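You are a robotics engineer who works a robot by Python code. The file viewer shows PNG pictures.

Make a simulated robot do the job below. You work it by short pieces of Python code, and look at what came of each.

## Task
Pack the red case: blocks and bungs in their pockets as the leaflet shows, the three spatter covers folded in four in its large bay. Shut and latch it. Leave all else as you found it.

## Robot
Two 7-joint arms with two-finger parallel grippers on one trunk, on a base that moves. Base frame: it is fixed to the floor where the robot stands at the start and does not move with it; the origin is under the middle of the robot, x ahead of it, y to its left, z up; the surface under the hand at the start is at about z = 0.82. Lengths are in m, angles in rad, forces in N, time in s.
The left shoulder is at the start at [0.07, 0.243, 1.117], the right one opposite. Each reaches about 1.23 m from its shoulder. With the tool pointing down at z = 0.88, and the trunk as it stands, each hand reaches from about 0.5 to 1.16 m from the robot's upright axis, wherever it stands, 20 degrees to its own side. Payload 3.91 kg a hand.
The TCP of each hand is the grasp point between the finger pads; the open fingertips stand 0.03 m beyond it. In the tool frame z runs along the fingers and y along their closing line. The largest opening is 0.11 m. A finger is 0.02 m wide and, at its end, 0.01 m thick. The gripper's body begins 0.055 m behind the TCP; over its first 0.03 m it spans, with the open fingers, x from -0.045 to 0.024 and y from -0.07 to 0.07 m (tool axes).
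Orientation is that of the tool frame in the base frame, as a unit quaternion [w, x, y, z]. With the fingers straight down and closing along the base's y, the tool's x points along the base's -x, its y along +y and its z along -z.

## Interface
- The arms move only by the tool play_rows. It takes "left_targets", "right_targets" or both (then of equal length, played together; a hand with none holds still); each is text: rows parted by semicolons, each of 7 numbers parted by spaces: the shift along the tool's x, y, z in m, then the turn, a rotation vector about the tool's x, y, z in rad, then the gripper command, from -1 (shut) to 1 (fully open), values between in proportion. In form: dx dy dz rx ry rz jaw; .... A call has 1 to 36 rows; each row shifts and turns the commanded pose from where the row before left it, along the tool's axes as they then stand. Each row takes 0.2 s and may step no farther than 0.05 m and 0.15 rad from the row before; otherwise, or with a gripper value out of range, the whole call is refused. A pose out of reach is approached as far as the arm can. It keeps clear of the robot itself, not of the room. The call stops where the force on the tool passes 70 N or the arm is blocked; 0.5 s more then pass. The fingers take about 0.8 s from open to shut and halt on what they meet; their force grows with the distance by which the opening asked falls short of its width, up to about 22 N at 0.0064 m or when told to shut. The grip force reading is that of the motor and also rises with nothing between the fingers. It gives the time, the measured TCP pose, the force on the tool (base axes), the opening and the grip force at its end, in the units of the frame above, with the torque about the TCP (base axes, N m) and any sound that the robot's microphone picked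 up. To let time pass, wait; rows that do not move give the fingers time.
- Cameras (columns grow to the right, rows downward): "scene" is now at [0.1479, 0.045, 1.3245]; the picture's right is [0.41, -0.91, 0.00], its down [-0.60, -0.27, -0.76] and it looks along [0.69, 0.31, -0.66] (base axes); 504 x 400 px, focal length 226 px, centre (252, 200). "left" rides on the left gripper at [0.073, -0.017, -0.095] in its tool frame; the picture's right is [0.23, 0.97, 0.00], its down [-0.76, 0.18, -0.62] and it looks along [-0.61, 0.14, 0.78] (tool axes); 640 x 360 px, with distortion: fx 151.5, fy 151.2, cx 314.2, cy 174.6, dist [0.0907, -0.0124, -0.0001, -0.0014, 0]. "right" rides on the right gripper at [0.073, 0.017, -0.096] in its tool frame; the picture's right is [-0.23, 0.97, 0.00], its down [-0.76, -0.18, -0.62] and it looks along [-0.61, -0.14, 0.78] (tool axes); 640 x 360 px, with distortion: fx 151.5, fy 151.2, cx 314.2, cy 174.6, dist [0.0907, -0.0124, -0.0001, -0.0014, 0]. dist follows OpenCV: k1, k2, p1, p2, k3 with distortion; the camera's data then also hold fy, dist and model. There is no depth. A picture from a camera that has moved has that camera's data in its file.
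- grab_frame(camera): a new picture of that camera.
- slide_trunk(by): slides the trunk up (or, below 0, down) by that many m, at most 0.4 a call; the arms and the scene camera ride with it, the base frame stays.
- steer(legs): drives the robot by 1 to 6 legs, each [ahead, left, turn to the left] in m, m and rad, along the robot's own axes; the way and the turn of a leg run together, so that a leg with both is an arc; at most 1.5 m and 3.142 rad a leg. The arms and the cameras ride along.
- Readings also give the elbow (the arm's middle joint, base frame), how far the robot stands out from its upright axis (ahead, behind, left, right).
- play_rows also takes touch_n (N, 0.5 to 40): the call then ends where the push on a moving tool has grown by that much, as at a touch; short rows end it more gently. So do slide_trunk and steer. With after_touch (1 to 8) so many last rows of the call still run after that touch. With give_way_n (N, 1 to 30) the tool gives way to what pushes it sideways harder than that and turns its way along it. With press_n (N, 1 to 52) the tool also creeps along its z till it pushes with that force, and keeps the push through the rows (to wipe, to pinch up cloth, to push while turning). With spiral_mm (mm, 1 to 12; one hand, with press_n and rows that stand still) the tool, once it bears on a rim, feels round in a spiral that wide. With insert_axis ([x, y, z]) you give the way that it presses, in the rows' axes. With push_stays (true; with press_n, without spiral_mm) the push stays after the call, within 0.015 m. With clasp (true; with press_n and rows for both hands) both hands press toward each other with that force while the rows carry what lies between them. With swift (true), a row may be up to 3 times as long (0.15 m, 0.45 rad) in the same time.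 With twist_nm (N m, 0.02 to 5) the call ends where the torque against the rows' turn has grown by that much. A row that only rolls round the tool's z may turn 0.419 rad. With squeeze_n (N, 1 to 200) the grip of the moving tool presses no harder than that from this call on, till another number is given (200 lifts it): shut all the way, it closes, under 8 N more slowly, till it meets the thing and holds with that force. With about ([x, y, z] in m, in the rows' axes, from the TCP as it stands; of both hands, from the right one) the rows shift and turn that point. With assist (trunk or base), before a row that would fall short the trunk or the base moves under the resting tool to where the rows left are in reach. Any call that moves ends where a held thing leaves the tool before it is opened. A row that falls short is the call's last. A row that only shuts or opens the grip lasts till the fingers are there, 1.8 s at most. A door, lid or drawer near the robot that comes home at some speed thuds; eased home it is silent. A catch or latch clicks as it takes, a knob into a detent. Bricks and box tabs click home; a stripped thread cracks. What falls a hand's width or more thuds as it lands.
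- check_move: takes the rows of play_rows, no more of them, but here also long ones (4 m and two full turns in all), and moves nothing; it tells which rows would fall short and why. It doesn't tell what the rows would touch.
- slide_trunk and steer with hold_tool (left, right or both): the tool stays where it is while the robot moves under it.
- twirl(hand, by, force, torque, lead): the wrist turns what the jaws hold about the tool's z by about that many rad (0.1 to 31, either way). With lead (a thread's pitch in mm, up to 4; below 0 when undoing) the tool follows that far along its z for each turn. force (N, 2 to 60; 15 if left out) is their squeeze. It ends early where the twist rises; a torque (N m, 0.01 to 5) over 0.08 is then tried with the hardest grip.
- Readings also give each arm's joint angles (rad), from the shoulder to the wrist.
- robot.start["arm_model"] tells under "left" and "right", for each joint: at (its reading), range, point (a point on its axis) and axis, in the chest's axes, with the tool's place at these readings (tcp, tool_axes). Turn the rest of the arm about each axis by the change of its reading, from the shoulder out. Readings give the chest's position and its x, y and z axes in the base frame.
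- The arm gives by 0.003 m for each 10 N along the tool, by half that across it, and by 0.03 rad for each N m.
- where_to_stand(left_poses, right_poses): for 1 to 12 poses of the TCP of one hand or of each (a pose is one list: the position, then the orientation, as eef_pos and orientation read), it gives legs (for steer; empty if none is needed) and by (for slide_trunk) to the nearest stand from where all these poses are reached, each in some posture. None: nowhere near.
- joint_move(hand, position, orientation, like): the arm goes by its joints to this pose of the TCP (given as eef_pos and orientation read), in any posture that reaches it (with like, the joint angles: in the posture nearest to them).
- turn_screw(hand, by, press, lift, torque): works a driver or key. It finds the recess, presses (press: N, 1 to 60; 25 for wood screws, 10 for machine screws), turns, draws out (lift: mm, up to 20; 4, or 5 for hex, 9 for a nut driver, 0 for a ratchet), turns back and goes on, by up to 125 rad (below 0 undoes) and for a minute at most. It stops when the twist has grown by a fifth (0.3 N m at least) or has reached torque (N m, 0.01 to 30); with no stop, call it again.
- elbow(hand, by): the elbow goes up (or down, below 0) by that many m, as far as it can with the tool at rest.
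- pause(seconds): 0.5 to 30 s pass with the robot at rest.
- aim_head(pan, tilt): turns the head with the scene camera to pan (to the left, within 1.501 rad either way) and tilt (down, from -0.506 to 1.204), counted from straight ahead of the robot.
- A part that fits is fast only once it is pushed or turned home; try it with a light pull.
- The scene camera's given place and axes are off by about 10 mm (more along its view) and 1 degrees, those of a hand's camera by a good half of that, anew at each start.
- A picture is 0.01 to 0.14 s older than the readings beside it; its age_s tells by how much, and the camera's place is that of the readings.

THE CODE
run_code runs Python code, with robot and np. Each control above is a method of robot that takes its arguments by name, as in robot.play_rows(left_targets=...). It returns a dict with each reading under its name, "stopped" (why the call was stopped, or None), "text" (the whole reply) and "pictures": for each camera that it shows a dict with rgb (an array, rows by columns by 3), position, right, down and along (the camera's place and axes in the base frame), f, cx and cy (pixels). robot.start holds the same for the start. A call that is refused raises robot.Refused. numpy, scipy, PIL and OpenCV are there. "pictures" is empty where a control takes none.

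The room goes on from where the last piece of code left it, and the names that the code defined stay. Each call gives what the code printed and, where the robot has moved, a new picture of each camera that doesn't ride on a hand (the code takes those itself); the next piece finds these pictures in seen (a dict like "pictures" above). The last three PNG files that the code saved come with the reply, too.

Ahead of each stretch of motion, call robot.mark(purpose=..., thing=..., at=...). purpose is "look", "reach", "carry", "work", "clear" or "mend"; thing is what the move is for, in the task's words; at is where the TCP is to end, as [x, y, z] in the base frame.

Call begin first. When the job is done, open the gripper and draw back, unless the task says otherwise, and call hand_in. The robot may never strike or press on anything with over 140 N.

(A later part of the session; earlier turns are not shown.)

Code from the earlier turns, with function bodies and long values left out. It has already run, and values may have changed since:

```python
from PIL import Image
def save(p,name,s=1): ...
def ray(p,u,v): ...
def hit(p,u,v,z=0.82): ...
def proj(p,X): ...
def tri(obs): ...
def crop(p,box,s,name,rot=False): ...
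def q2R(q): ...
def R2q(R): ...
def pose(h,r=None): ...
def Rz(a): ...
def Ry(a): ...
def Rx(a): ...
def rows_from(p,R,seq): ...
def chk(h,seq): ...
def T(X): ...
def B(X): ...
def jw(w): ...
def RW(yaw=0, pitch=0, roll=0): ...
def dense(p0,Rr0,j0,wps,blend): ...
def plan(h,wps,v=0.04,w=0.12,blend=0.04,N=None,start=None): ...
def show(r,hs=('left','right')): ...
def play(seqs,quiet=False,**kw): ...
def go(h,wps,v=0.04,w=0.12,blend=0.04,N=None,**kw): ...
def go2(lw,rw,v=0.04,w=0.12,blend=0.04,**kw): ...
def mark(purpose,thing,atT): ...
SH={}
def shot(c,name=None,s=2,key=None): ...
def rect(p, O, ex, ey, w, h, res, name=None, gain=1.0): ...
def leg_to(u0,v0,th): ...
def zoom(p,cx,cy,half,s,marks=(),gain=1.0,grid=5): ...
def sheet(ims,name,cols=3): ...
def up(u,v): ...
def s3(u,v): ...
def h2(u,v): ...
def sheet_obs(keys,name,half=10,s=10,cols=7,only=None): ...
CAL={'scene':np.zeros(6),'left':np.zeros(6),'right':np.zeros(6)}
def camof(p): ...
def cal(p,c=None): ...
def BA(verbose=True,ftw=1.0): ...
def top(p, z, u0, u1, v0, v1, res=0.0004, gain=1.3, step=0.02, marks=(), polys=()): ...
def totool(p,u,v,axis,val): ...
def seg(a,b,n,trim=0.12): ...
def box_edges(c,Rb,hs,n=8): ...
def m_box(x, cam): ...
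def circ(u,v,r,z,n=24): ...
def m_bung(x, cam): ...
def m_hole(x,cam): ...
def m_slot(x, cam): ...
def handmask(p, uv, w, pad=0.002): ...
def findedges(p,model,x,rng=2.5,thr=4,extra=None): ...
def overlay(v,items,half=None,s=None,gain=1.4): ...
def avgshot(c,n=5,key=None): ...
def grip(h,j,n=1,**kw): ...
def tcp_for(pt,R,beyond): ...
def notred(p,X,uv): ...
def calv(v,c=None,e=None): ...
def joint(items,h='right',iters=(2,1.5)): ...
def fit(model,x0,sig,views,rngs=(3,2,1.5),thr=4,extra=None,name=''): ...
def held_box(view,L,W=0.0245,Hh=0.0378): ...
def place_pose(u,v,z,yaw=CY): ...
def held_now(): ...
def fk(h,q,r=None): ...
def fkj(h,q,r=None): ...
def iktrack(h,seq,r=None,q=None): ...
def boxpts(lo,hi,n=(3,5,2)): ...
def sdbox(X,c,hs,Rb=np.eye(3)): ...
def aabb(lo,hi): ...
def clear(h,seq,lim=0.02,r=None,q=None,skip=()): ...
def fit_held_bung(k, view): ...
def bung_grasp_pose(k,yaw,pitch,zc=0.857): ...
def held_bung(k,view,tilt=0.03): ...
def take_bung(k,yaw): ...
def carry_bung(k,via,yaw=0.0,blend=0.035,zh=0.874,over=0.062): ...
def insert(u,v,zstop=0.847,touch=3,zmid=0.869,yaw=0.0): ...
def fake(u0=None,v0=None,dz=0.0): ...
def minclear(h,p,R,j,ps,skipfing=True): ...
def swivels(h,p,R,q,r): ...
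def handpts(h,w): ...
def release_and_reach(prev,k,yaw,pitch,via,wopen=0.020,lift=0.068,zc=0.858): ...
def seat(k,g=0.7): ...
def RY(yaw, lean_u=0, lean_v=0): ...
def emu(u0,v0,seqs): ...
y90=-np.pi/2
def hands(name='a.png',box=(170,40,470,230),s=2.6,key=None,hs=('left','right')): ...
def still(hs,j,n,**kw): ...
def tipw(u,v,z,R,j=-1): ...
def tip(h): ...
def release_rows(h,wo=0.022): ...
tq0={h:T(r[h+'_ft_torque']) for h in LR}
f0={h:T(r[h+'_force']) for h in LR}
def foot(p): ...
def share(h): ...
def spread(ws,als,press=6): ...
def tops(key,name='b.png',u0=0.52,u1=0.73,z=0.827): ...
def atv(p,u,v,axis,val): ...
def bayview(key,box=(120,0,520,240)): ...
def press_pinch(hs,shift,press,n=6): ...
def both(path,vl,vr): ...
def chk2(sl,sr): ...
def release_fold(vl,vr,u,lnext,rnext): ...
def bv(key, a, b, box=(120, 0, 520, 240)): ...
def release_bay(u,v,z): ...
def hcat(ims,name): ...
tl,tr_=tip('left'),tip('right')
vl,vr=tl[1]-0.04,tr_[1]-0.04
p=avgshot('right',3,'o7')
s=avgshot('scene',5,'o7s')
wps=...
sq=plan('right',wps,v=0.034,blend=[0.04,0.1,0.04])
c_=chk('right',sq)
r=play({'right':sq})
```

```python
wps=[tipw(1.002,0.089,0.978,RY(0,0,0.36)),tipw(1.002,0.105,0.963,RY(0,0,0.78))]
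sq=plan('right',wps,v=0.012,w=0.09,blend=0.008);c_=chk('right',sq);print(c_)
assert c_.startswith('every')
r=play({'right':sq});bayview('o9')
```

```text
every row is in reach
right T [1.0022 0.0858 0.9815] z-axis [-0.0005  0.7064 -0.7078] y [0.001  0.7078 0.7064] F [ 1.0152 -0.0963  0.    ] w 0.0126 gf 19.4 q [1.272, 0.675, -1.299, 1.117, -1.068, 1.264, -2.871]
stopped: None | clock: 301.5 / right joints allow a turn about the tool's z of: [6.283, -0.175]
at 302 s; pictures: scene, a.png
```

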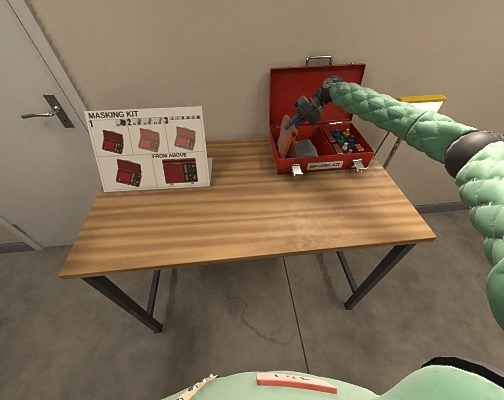

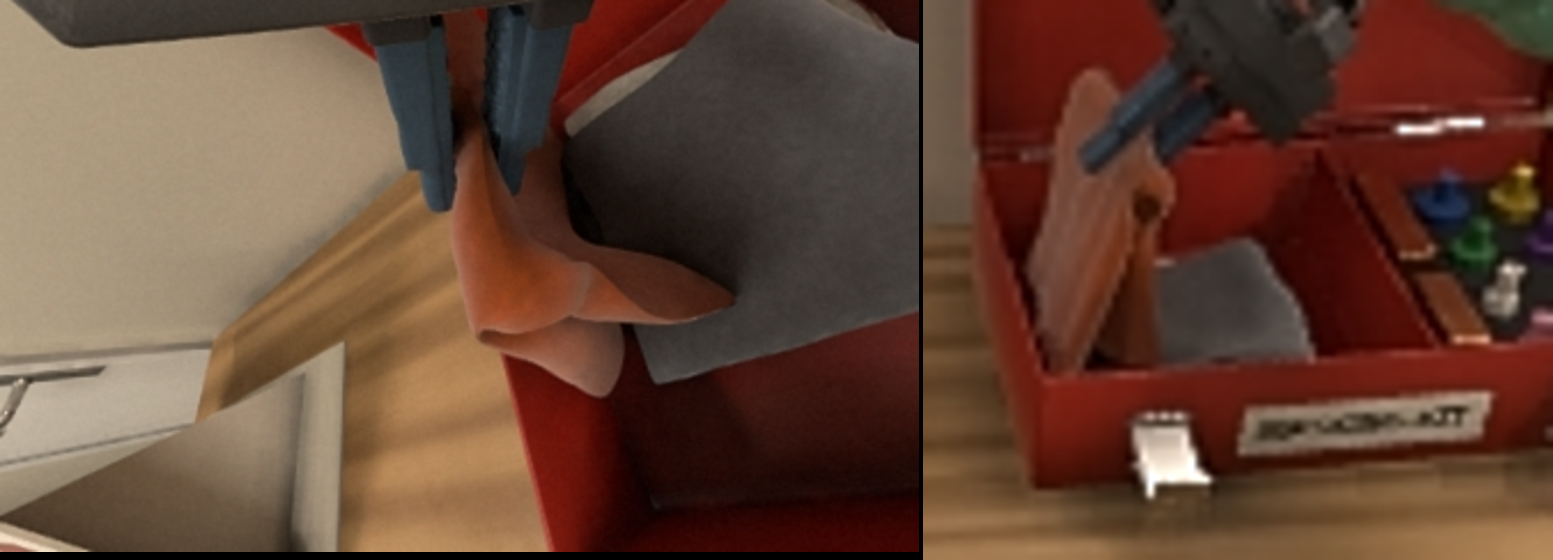

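```python
def hp(a,box=(120,0,520,240)): return (box[2]-a[0]/2.3-.5,box[3]-a[1]/2.3-.5)
print(bv('o8',(615,358),(1192,315)),bv('o8',(478,415),(1080,320)))
for uu in(0.94,0.95,0.96,0.97): print(atv(SH['o9'],*hp((735,300)),0,uu).round(3),atv(SH['o9'],*hp((602,396)),0,uu).round(3),atv(SH['o9s'],262+(1157-924)/7-.5,105+360/7-.5,0,uu).round(3))
# grey top from two hand pictures
for a,b in[((522,404),(658,382)),((636,141),(760,-10))][:1]:
    X,e=tri([(cal(SH['o8']),*hp(a)),(cal(SH['o9']),*hp(b)),(cal(SH['g12']),*hp((338,423)))]);print('grey near-left',T(X),e)
X,e=tri([(cal(SH['o8']),*hp((636,141))),(cal(SH['g12']),*hp((497,140))),(cal(SH['o8s']),262+(1248-924)/7-.5,105+237/7-.5)]);print('grey far-right',T(X),e)
```

```text
(array([0.939, 0.057, 0.903]), 0.0005) (array([0.933, 0.128, 0.91 ]), 0.0005)
[0.94  0.049 0.969] [ 0.94  -1.951  4.807] [0.94  0.074 0.871]
[0.95  0.065 0.863] [ 0.95  -4.462  9.552] [0.95  0.071 0.863]
[0.96  0.081 0.756] [ 0.96  -6.974 14.296] [0.96  0.067 0.856]
[0.97  0.097 0.65 ] [ 0.97  -9.485 19.04 ] [0.97  0.064 0.848]
grey near-left [0.9327 0.1147 0.8591] [0.000647983967542795, 0.003358601523696382, 0.002844901392723968]
grey far-right [ 1.0676 -0.023   0.869 ] [0.003149574244160912, 0.0010845086392502852, 0.004131283897730576]
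at 302 s; pictures: none, as the robot has not moved
```

```python
r=go('right',[tipw(1.002,0.108,0.98,RY(0,0,0.82)),tipw(1.002,0.116,0.981,RY(0,0,0.9))],v=0.012,w=0.06,blend=0.004);bayview('o10')
```

```text
right T [1.0019 0.095  0.9979] z-axis [ 0.0016  0.7837 -0.6211] y [-0.0029  0.6211  0.7837] F [ 0.661   0.1146 -0.5   ] w 0.0123 gf 18.2 q [1.243, 0.674, -1.237, 1.117, -0.99, 1.258, -2.902]
stopped: None | clock: 303.5 / right joints allow a turn about the tool's z of: [6.283, 0.0]
at 304 s; pictures: scene, a.png
```

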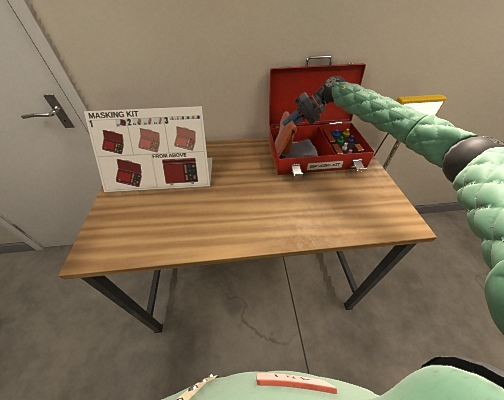

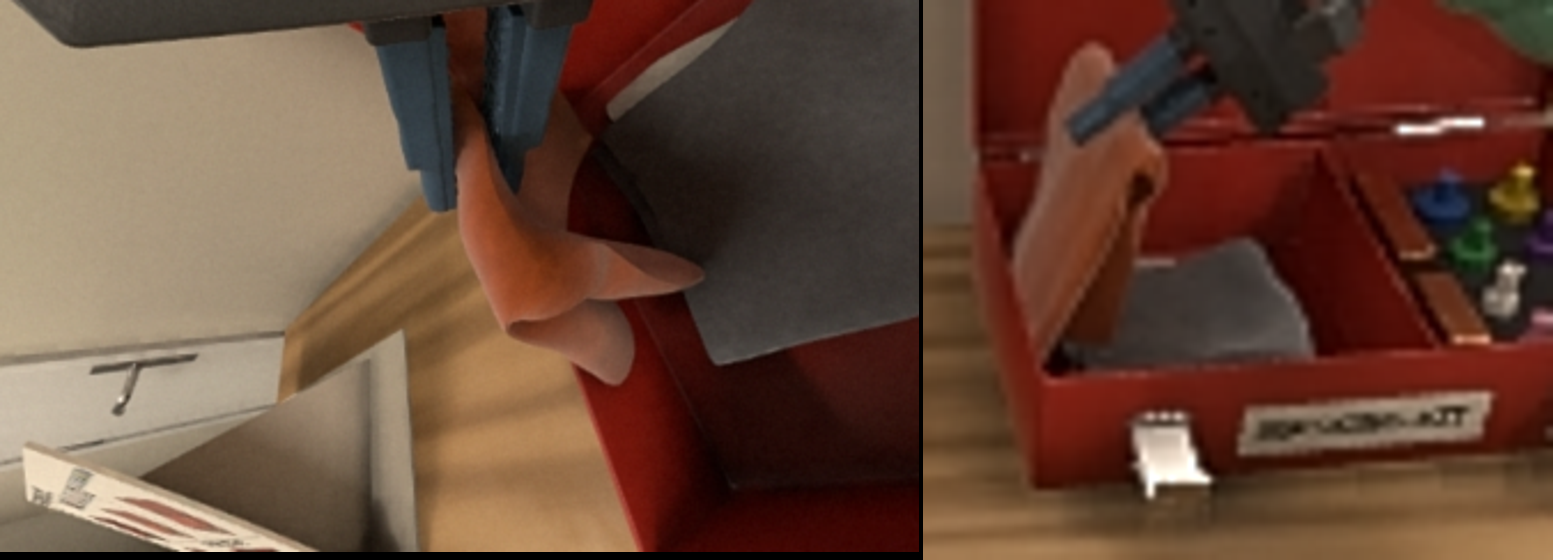

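```python
print(tip('right'), pose('right'))
bayview('o_now')
```

```text
[1.0019 0.1164 0.9809] (array([0.9321, 0.3794, 0.9979]), array([[-0.9575, -0.1816, -0.2241],
       [-0.2884,  0.594 ,  0.751 ],
       [-0.0033,  0.7837, -0.6211]]))
at 304 s; pictures: a.png
```

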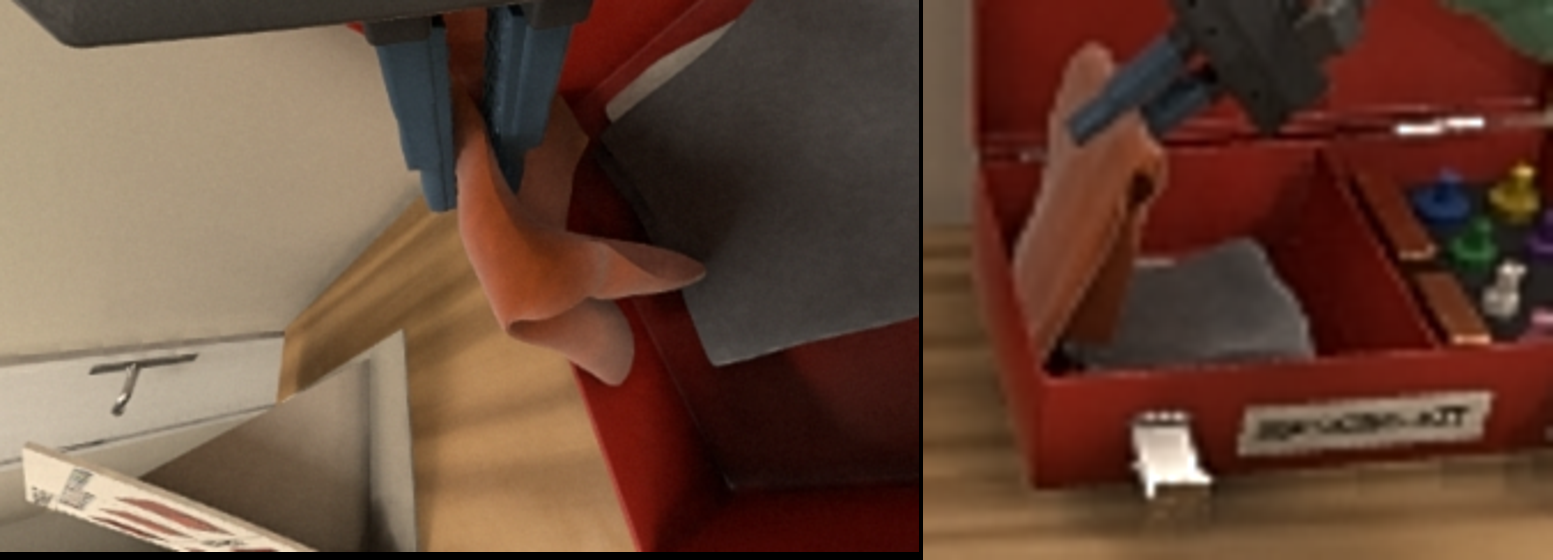

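```python
mark('carry','orange spatter cover',[1.002,0.0,0.905])
sq=plan('right',[tipw(1.002,0.104,0.962,RY(0,0,0.85)),tipw(1.002,0.076,0.934,RY(0,0,0.75)),tipw(1.002,0.046,0.906,RY(0,0,0.63))],v=0.014,w=0.1)
clear('right',sq,0.02);c_=chk('right',sq);print(c_)
if c_.startswith('every'):
    r=play({'right':sq})
    bayview('o_lay1')
```

```text
right 9 rows; near: {} ik err 0.0000 elbow [ 0.5164 -0.2221  1.1435] q [ 1.27  0.69 -1.36  1.07 -1.17  1.29 -2.91]
every row is in reach
right T [1.0021 0.029  0.9284] z-axis [-0.0009  0.5851 -0.811 ] y [-0.001   0.811   0.5851] F [ 0.4406  0.0764 -0.5   ] w 0.0123 gf 18.6 q [1.278, 0.693, -1.37, 1.066, -1.162, 1.279, -2.916]
stopped: None | clock: 306.3 / right joints allow a turn about the tool's z of: [6.283, 0.0]
at 307 s; pictures: scene, a.png
```

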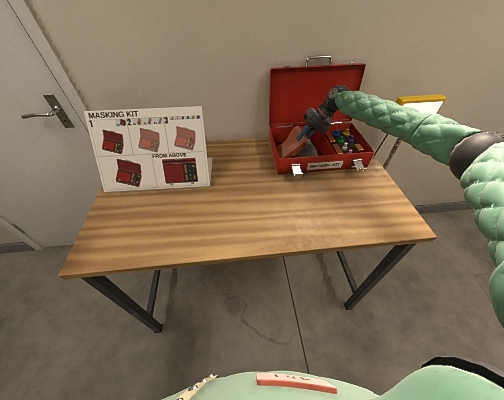

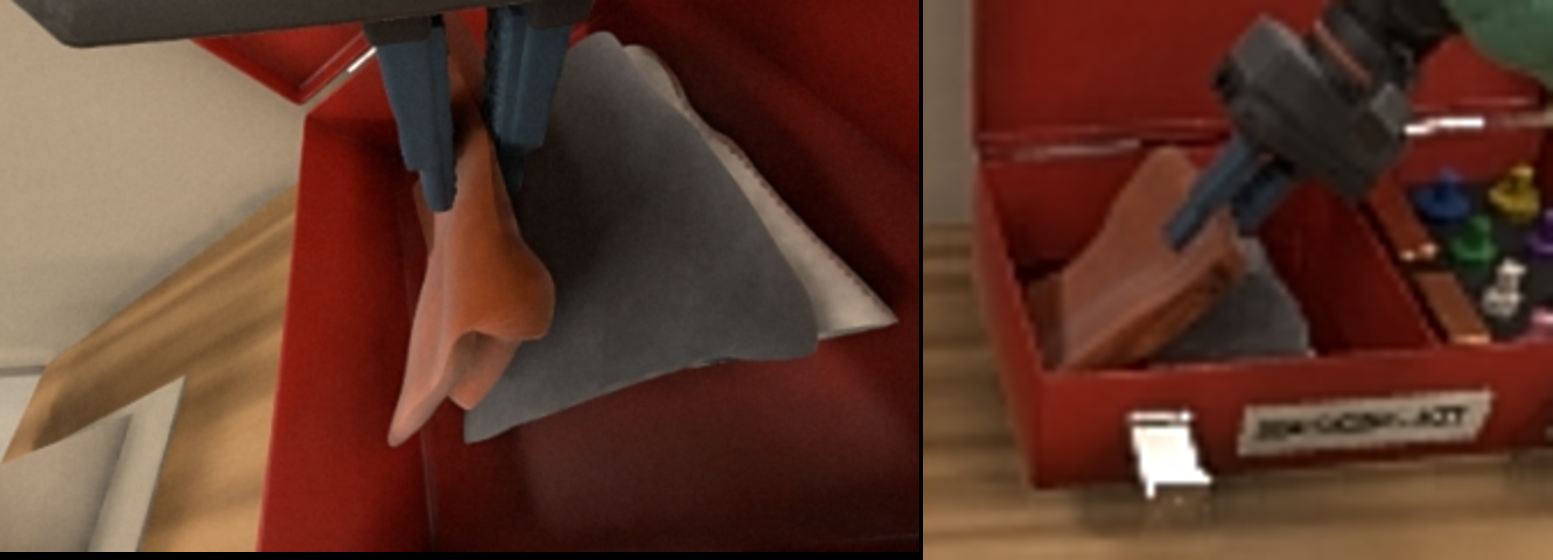

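```python
sq=plan('right',[tipw(1.002,0.03,0.892,RY(0,0,0.56)),tipw(1.002,0.014,0.881,RY(0,0,0.5))],v=0.014,w=0.1)
clear('right',sq,0.02);c_=chk('right',sq);print(c_)
if c_.startswith('every'):
    r=play({'right':sq})
    bayview('o_lay2')
```

```text
right 5 rows; near: {} ik err 0.0001 elbow [ 0.5171 -0.2243  1.1513] q [ 1.29  0.7  -1.43  1.05 -1.25  1.29 -2.9 ]
every row is in reach
right T [1.0017 0.0007 0.9049] z-axis [ 0.0027  0.4849 -0.8746] y [-0.001   0.8746  0.4849] F [ 0.4982  0.2679 -0.6   ] w 0.0123 gf 18.8 q [1.288, 0.698, -1.417, 1.052, -1.248, 1.283, -2.911]
stopped: None | clock: 308.2 / right joints allow a turn about the tool's z of: [6.109, 0.0]
at 308 s; pictures: scene, a.png
```

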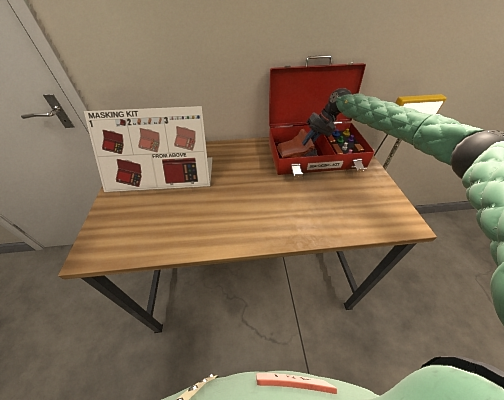

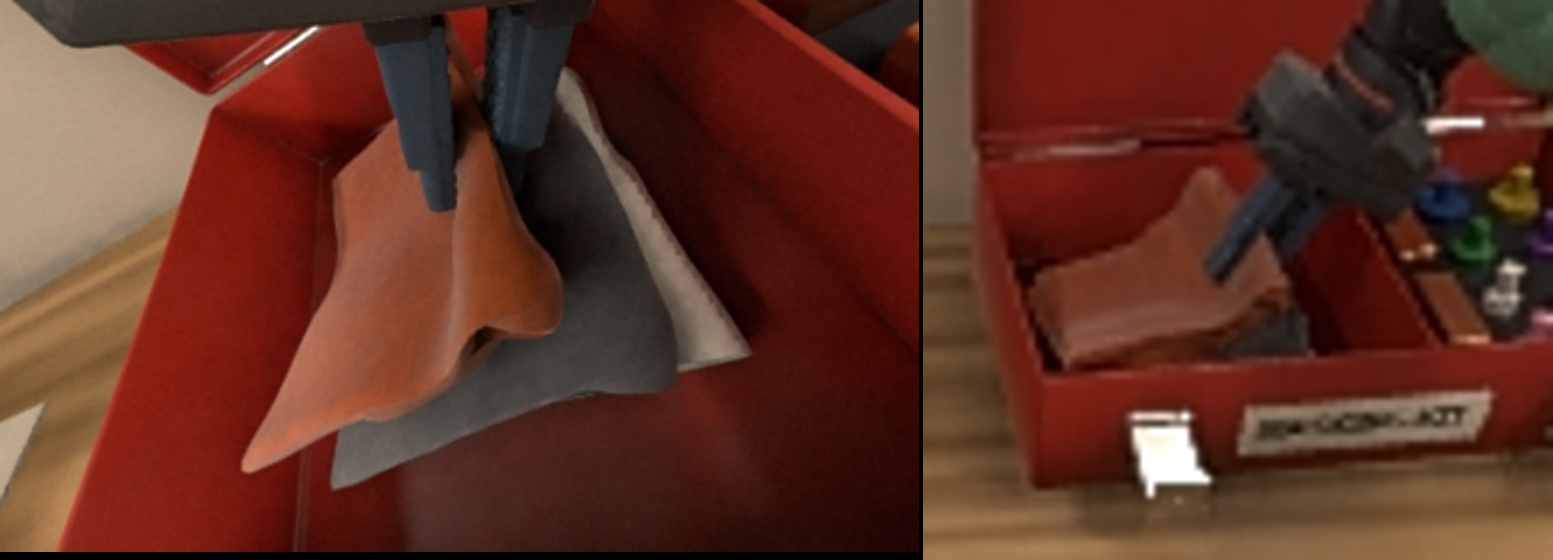

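```python
mark('clear','orange spatter cover',[0.975,0.017,1.0])
r=release_bay(1.002,0.003,0.879)
bayview('o_done',(80,0,560,300))
```

```text
right 13 rows; near: {} ik err 0.0001 elbow [ 0.5241 -0.2338  1.2346] q [ 1.5   0.72 -1.58  1.28 -1.52  1.45 -2.5 ]
every row is in reach
right T [0.9755 0.018  1.0023] z-axis [-0.0021  0.0921 -0.9957] y [0.0994 0.9908 0.0914] F [-0.2297  0.2779 -0.9   ] w 0.0605 gf 0.1 q [1.51, 0.717, -1.599, 1.278, -1.517, 1.438, -2.499]
stopped: None | clock: 311.6 / right joints allow a turn about the tool's z of: [5.411, -0.349]
at 312 s; pictures: scene, a.png
```

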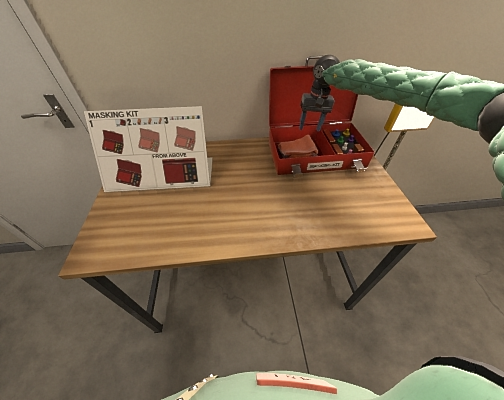

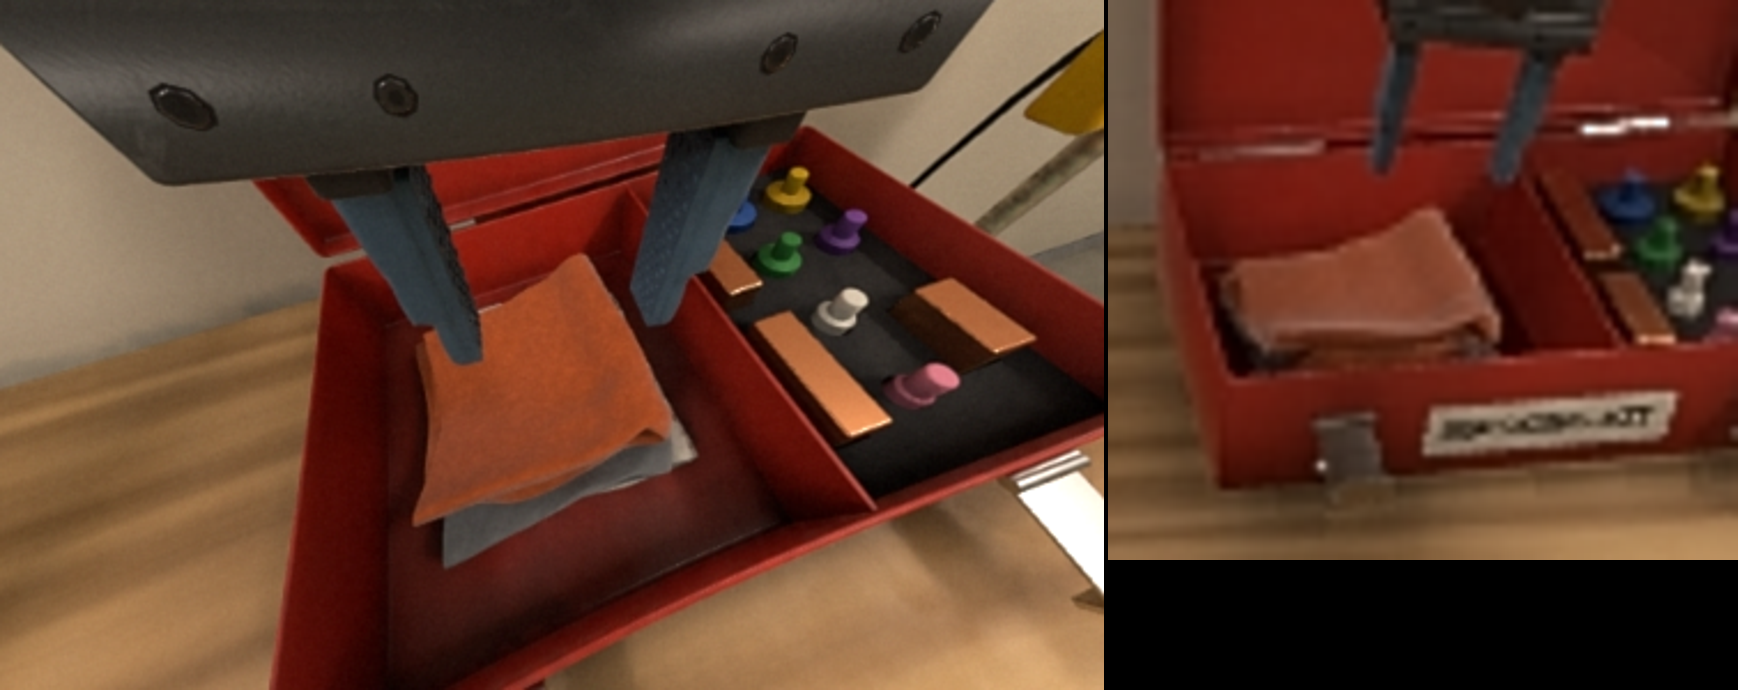

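```python
box=(80,0,560,300)
def bv2(key,a,b):
    uvh=(box[2]-a[0]/2.3-.5,box[3]-a[1]/2.3-.5);uvs=(262+(b[0]-1108)/7-.5,105+b[1]/7-.5)
    X,e=tri([(cal(SH[key]),*uvh),(cal(SH[key+'s']),*uvs)]);return T(X).round(3),round(e[0],4)
print('far right',bv2('o_done',(580,255),(1434,210)))
print('near right',bv2('o_done',(668,437),(1499,328)))
print('near left',bv2('o_done',(415,524),(1250,342)))
print('far left',bv2('o_done',(420,340),(1232,268)))
for k in ['packed','r0','r_up','r2','r3','h_mid2','i_pink','o_done']:
    print(k,T(SH[k]['position']).round(3),T(SH[k]['along']).round(2))
def full(k,s=2.4,g=1.2):
    p=SH[k];im=Image.fromarray(np.clip(p['rgb']*g,0,255).astype(np.uint8));return im.resize((int(im.width*s),int(im.height*s)),Image.BICUBIC).rotate(180)
full('o_done').save('a.png');full('packed').save('b.png');full('r3').save('c.png')
```

```text
far right (array([ 1.085, -0.023,  0.879]), 0.0003)
near right (array([ 0.939, -0.02 ,  0.887]), 0.0017)
near left (array([0.953, 0.124, 0.876]), 0.0056)
far left (array([1.072, 0.116, 0.854]), 0.0008)
packed [ 0.72  -0.112  1.052] [ 0.85 -0.16 -0.5 ]
r0 [ 0.669 -0.096  1.067] [ 0.54 -0.31 -0.78]
r_up [ 0.67  -0.096  1.217] [ 0.54 -0.31 -0.78]
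r2 [0.81  0.408 1.217] [ 0.61 -0.14 -0.78]
r3 [0.829 0.206 1.01 ] [ 0.79  0.14 -0.6 ]
h_mid2 [ 0.825 -0.093  0.972] [ 0.92 -0.15 -0.37]
i_pink [ 0.832 -0.14   0.987] [ 0.74 -0.14 -0.66]
o_done [0.905 0.033 1.099] [ 0.59 -0.13 -0.8 ]
at 312 s; pictures: a.png, b.png, c.png
```

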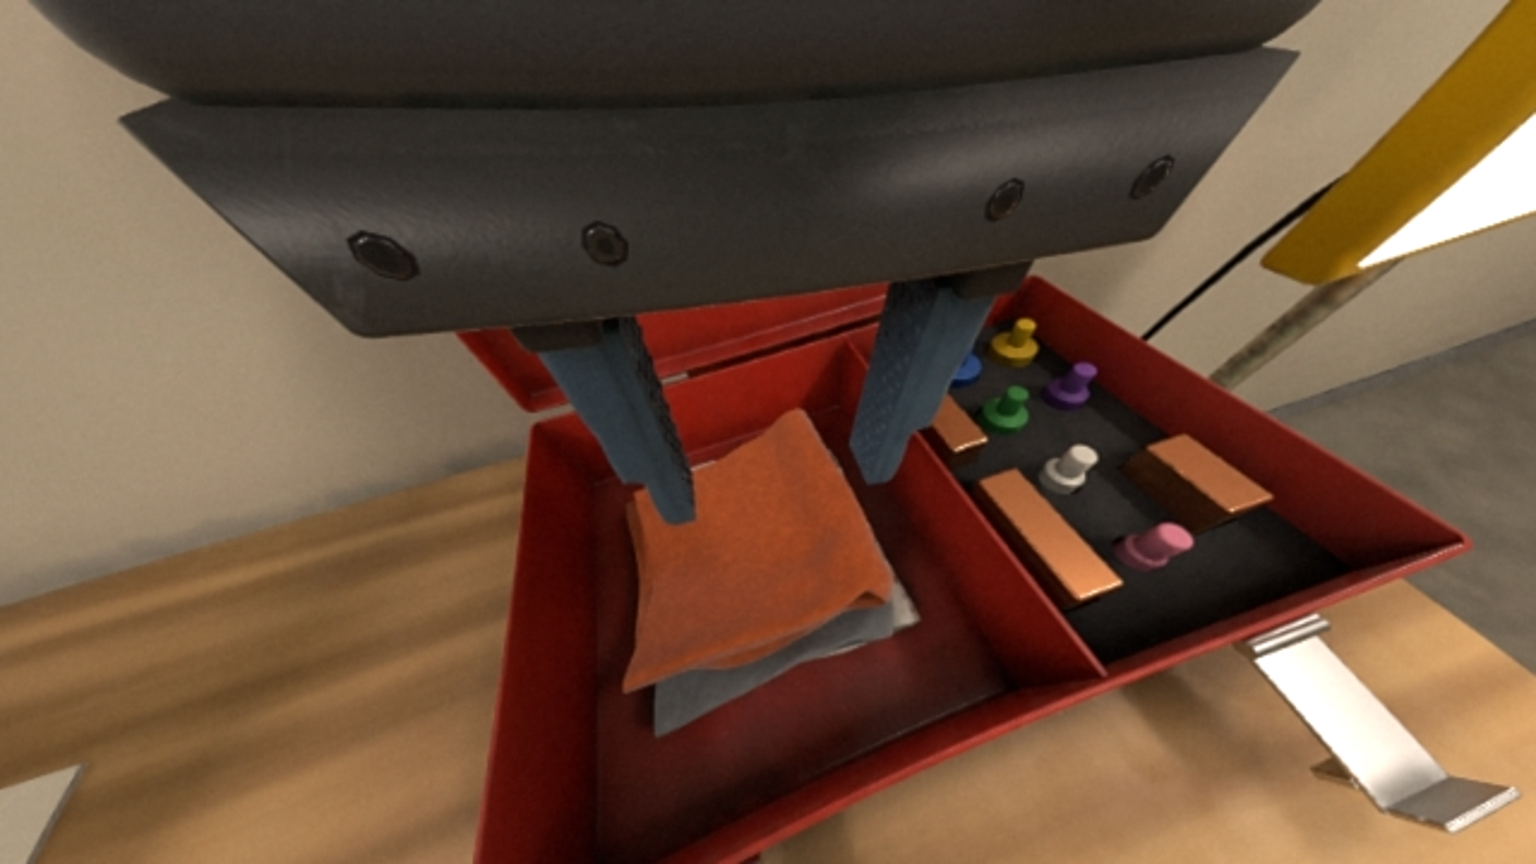

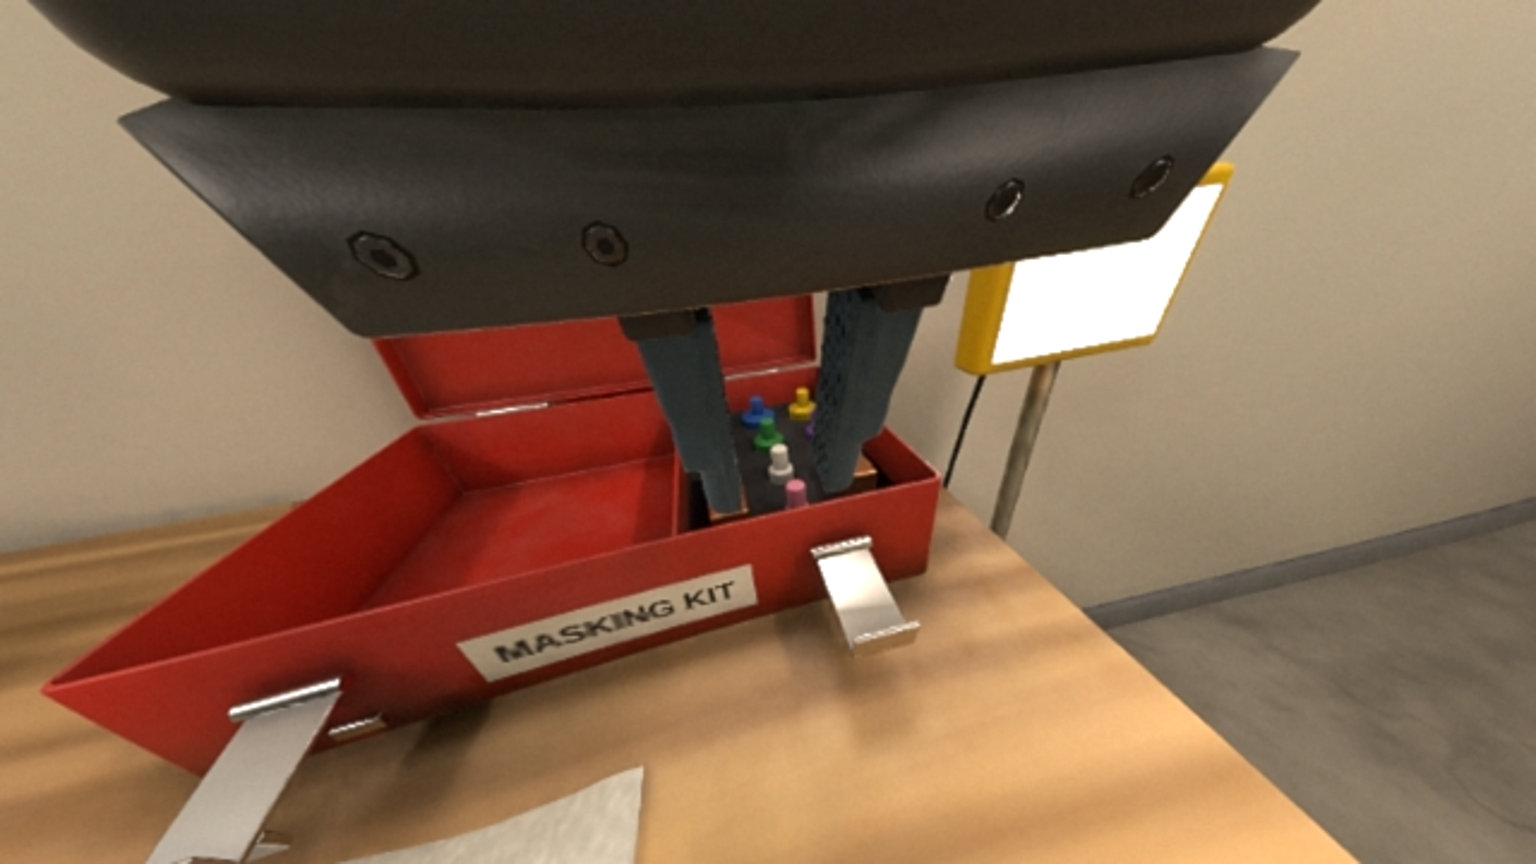

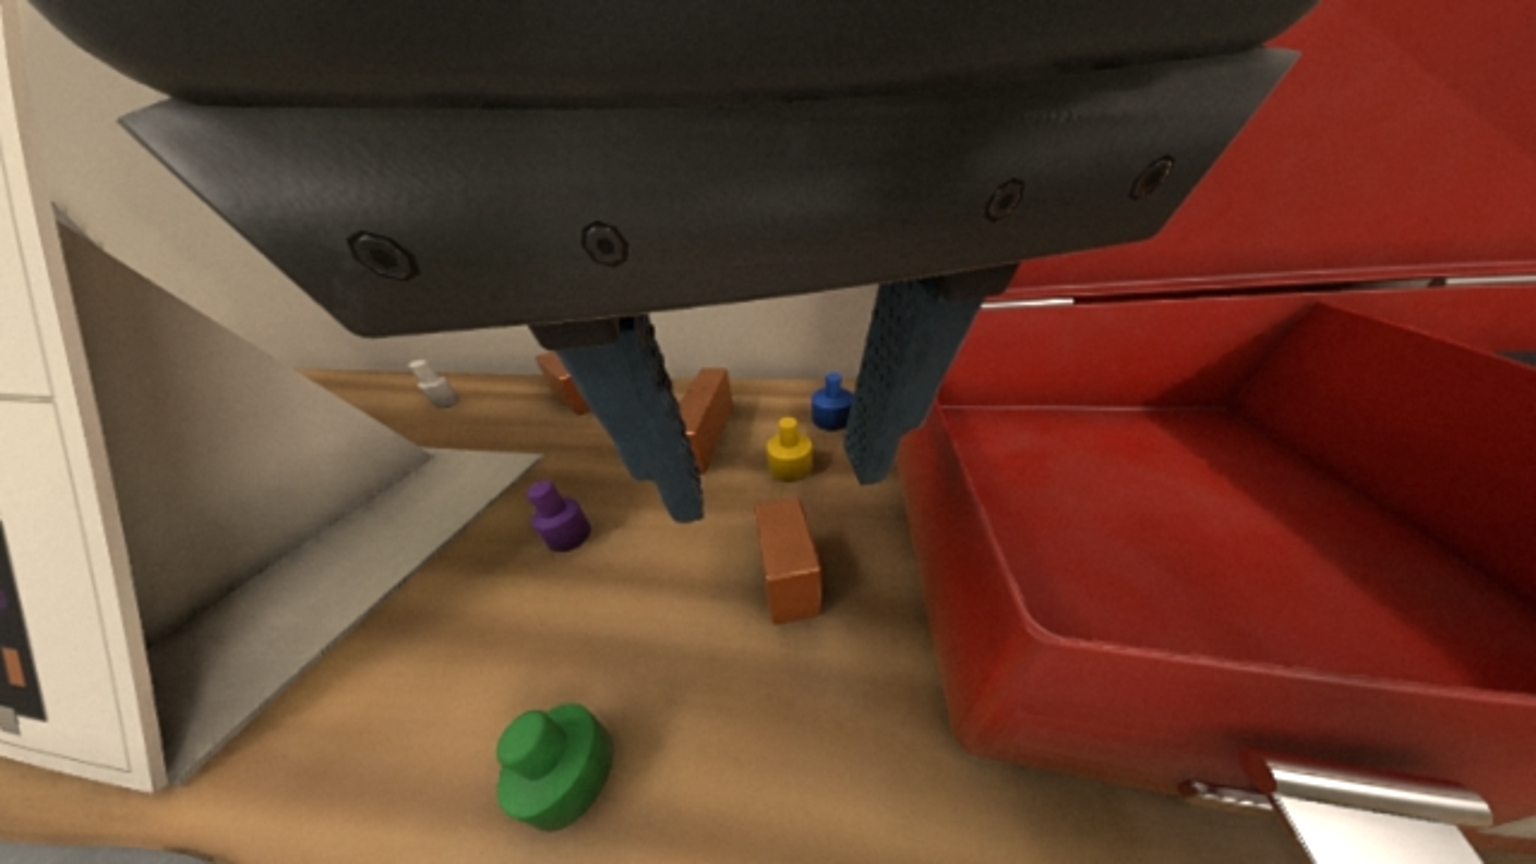

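```python
def zr(k,cx,cy,half,s=8,g=1.2):
    # zoom around a point of the rotated 2.4x picture; unrotated
    u,v=up(cx,cy);return zoom(SH[k],u,v,half,s,gain=g)
def cat(ims,name):
    o=Image.new('RGB',(sum(i.width+4 for i in ims),max(i.height for i in ims)));x=0
    for i in ims:o.paste(i,(x,0));x+=i.width+4
    o.save(name)
cat([zr('o_done',1380,720,64,7),zr('packed',865,595,36,12)],'a.png')
cat([zr('packed',270,750,56,8),zr('h_mid2',900,700,100,4)],'b.png')
s=SH['o_dones']
cat([zoom(s,319,70,30,14,gain=1.2),zoom(SH['o_lay2s'],319,70,30,14,gain=1.2)],'c.png')
```

```text
at 312 s; pictures: a.png, b.png, c.png
```

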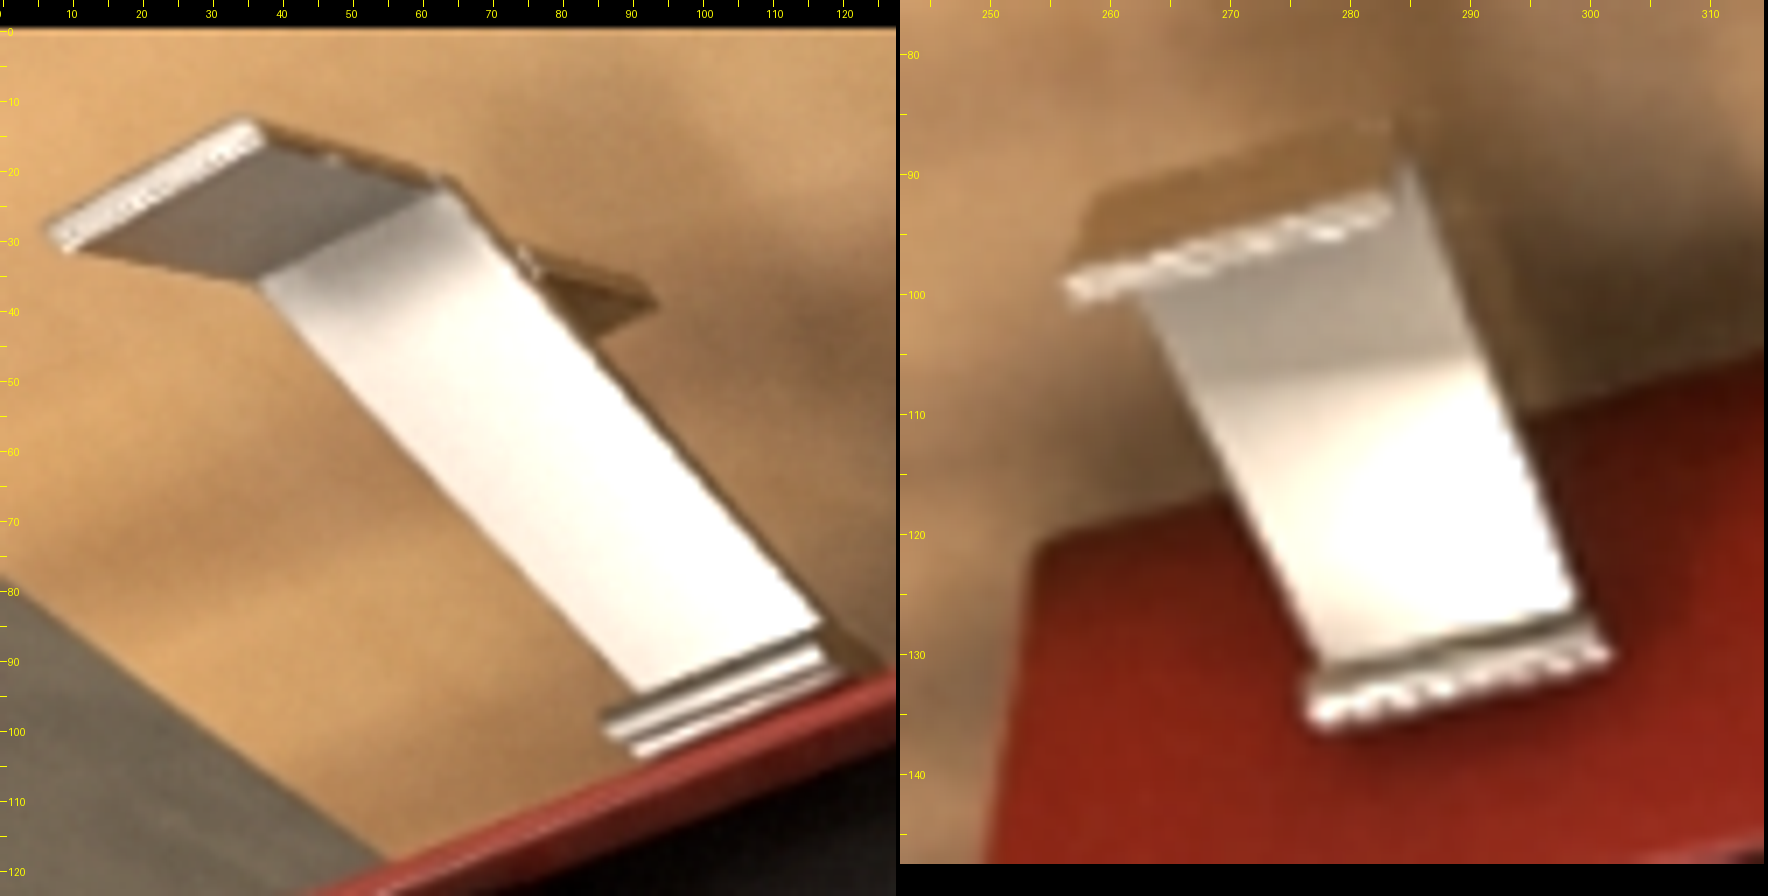

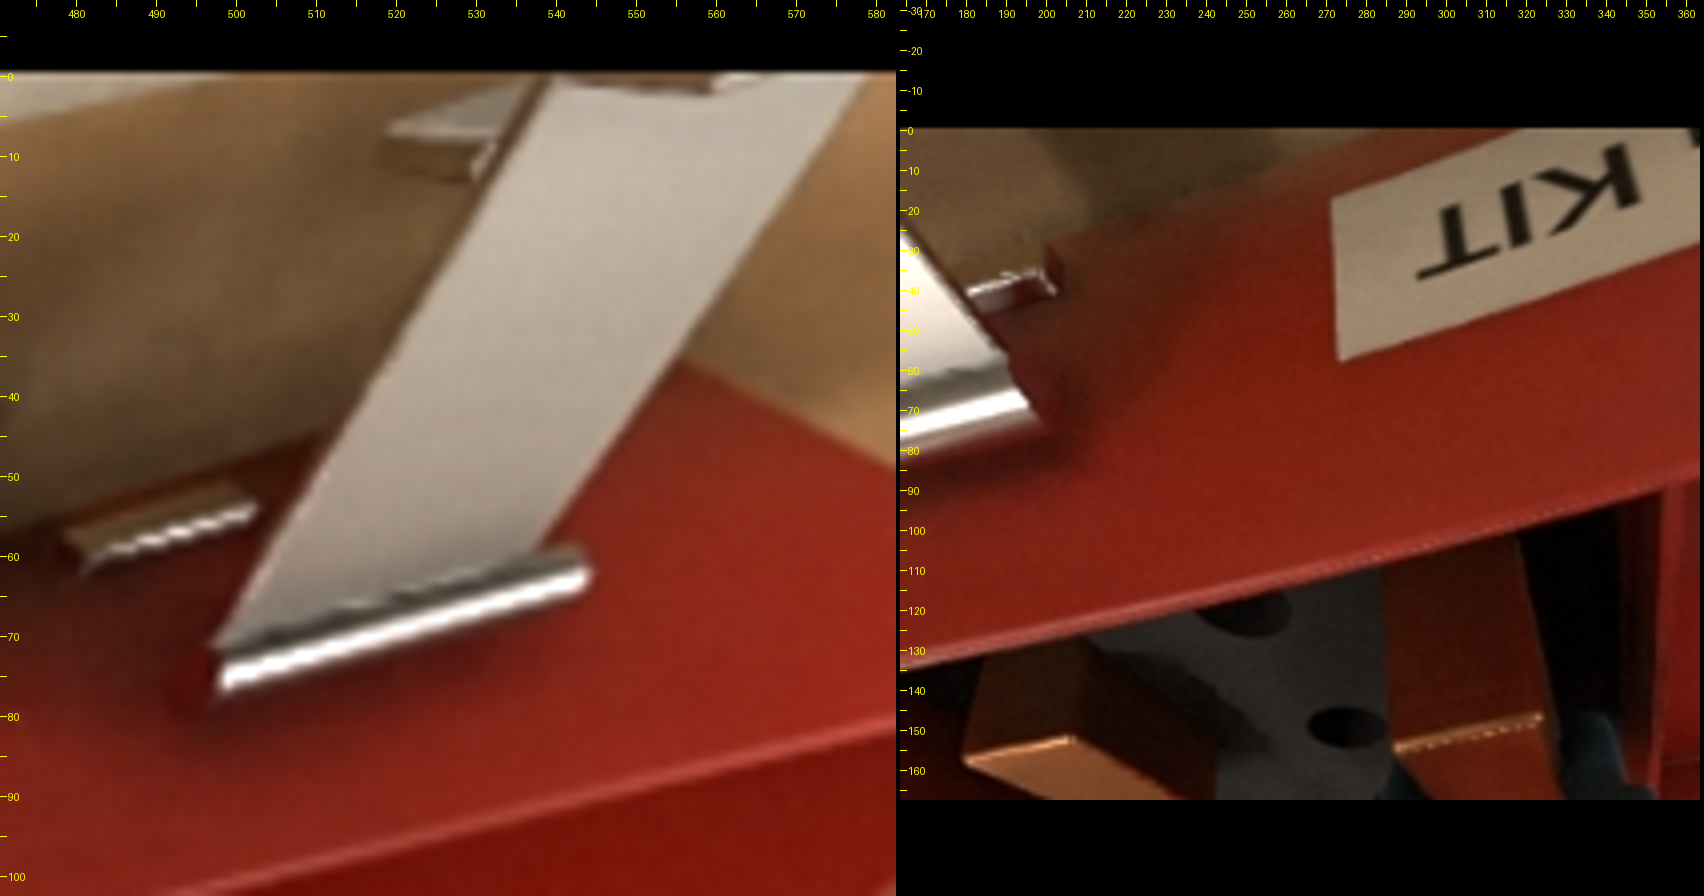

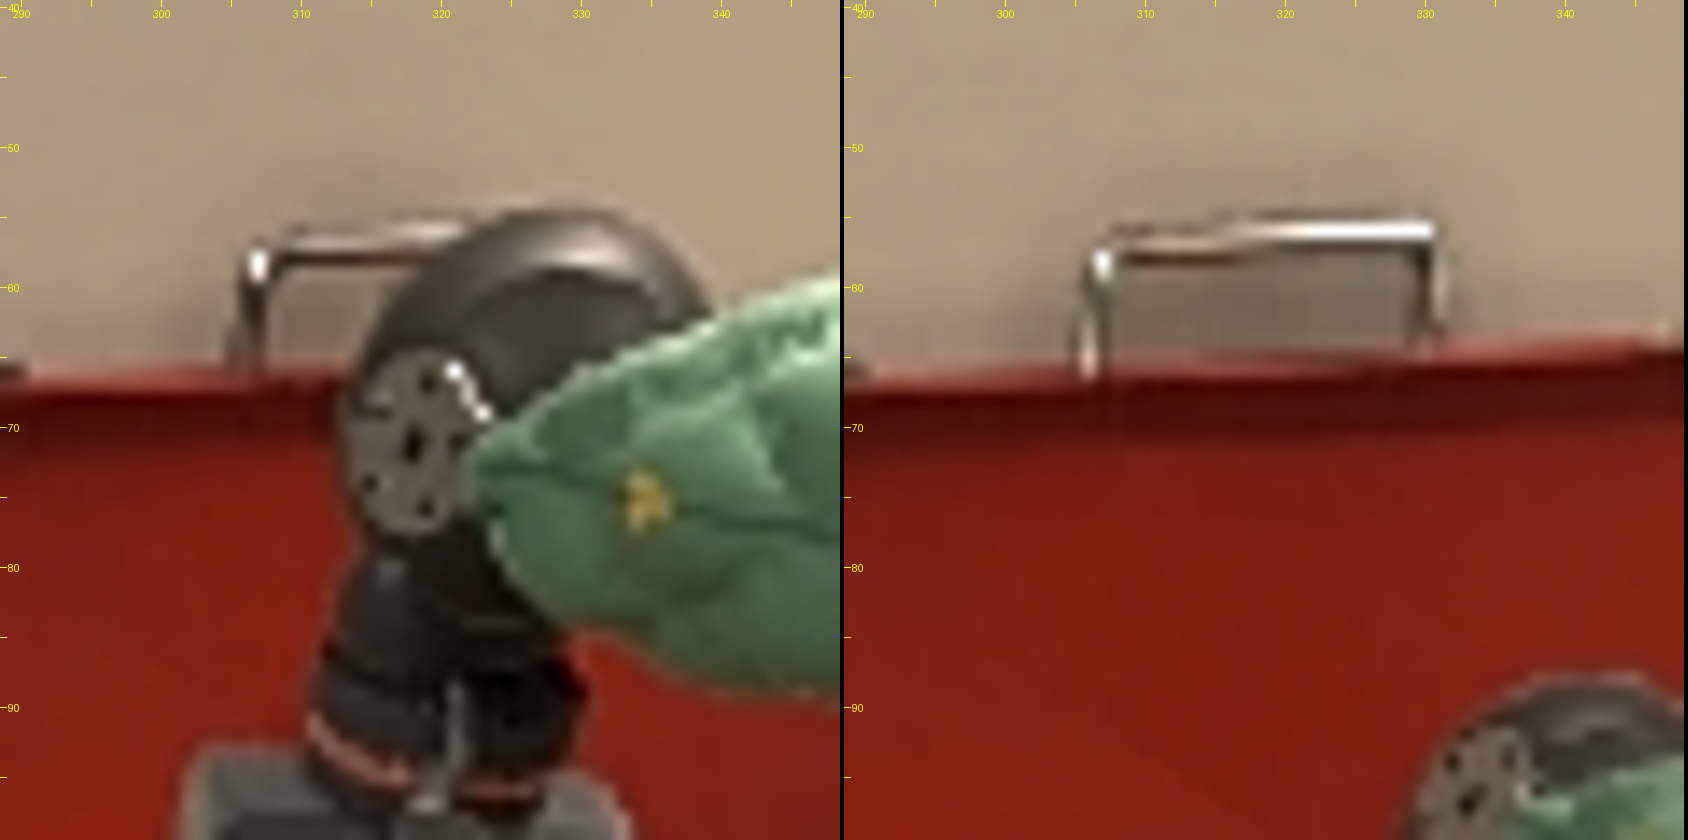

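```python
A=cal(SH['o_done']);P=cal(SH['packed'])
def t2(a,b,pa=A,pb=P):
    X,e=tri([(pa,*a),(pb,*b)]);return T(X).round(4),round(e[0],4)
print('hook tip L',t2((36,14.5),(283,92.5)))
print('hook tip R',t2((8,29.5),(256.5,99.5)))
print('plate end L (inner)',t2((62,22.5),(285,88.5)))
print('hinge L',t2((119,90),(301,128.5)))
print('hinge R',t2((87,100),(276.5,134)))
print('plate/hinge L',t2((116.5,84),(298.8,126)))
print('plate/hinge R',t2((91,94.5),(277.5,130.5)))
# views with the handle
Hc=B([1.178,-0.041,1.175])
for k,p in SH.items():
    if not isinstance(p,dict) or 'position' not in p: continue
    q=cal(p) if camof(p) in CAL else p
    d=Hc-q['position'];c=d@q['along']/np.linalg.norm(d)
    if c<0.4: continue
    uv=proj(q,Hc)[0]
    H,W=p['rgb'].shape[:2]
    if 0<uv[0]<W and 0<uv[1]<H:
        if camof(p)=='scene' and k not in('scene0','scene1','scene2','scene3','scene4','leaf1','scene8','o_lay2s'): continue
        print(k,camof(p),T(q['position']).round(3),uv.round(0))
```

```text
hook tip L (array([ 0.8201, -0.1564,  0.879 ]), 0.0005)
hook tip R (array([ 0.8198, -0.1877,  0.8785]), 0.0002)
plate end L (inner) (array([ 0.8239, -0.1556,  0.8655]), 0.0002)
hinge L (array([ 0.8767, -0.1546,  0.8763]), 0.0011)
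hinge R (array([ 0.8753, -0.1913,  0.8765]), 0.0007)
plate/hinge L (array([ 0.8722, -0.1554,  0.8737]), 0.0005)
plate/hinge R (array([ 0.8722, -0.188 ,  0.8724]), 0.0003)
scene1 scene [0.152 0.    1.326] [298.  63.]
scene2 scene [0.289 0.301 1.462] [323.  67.]
scene0 scene [ 0.153 -0.001  1.326] [298.  63.]
scene3 scene [0.386 0.297 1.464] [331.  77.]
packed right [ 0.726 -0.113  1.045] [415. 345.]
scene4 scene [0.171 0.335 1.464] [318.  57.]
w4_left left [0.627 0.299 1.031] [540. 320.]
w5_left left [0.494 0.303 0.927] [511. 251.]
w6_left left [0.502 0.341 1.043] [553. 320.]
scene8 scene [0.178 0.328 1.463] [318.  55.]
g3_left left [0.642 0.6   1.056] [410. 299.]
g4_left left [0.536 0.598 0.941] [458. 323.]
g5_left left [0.509 0.598 0.944] [459. 318.]
o3_left left [0.644 0.871 1.059] [376. 318.]
o3_right right [0.675 0.632 1.063] [550. 296.]
o4_left left [0.511 0.871 0.942] [414. 331.]
o_lay2s scene [0.175 0.335 1.463] [319.  56.]
at 312 s; pictures: none, as the robot has not moved
```

```python
cat([zoom(SH['scene0'],298,66,25,16,gain=1.2),zoom(SH['scene3'],331,80,25,16,gain=1.2)],'a.png')
cat([zoom(SH['o3_right'],550,290,40,10,gain=1.2),zoom(SH['o3_left'],376,312,25,16,gain=1.2)],'b.png')
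cat([zoom(SH['scene2'],323,70,25,16,gain=1.2),zoom(SH['g3_left'],410,295,25,16,gain=1.2)],'c.png')
```

```text
at 312 s; pictures: a.png, b.png, c.png
```

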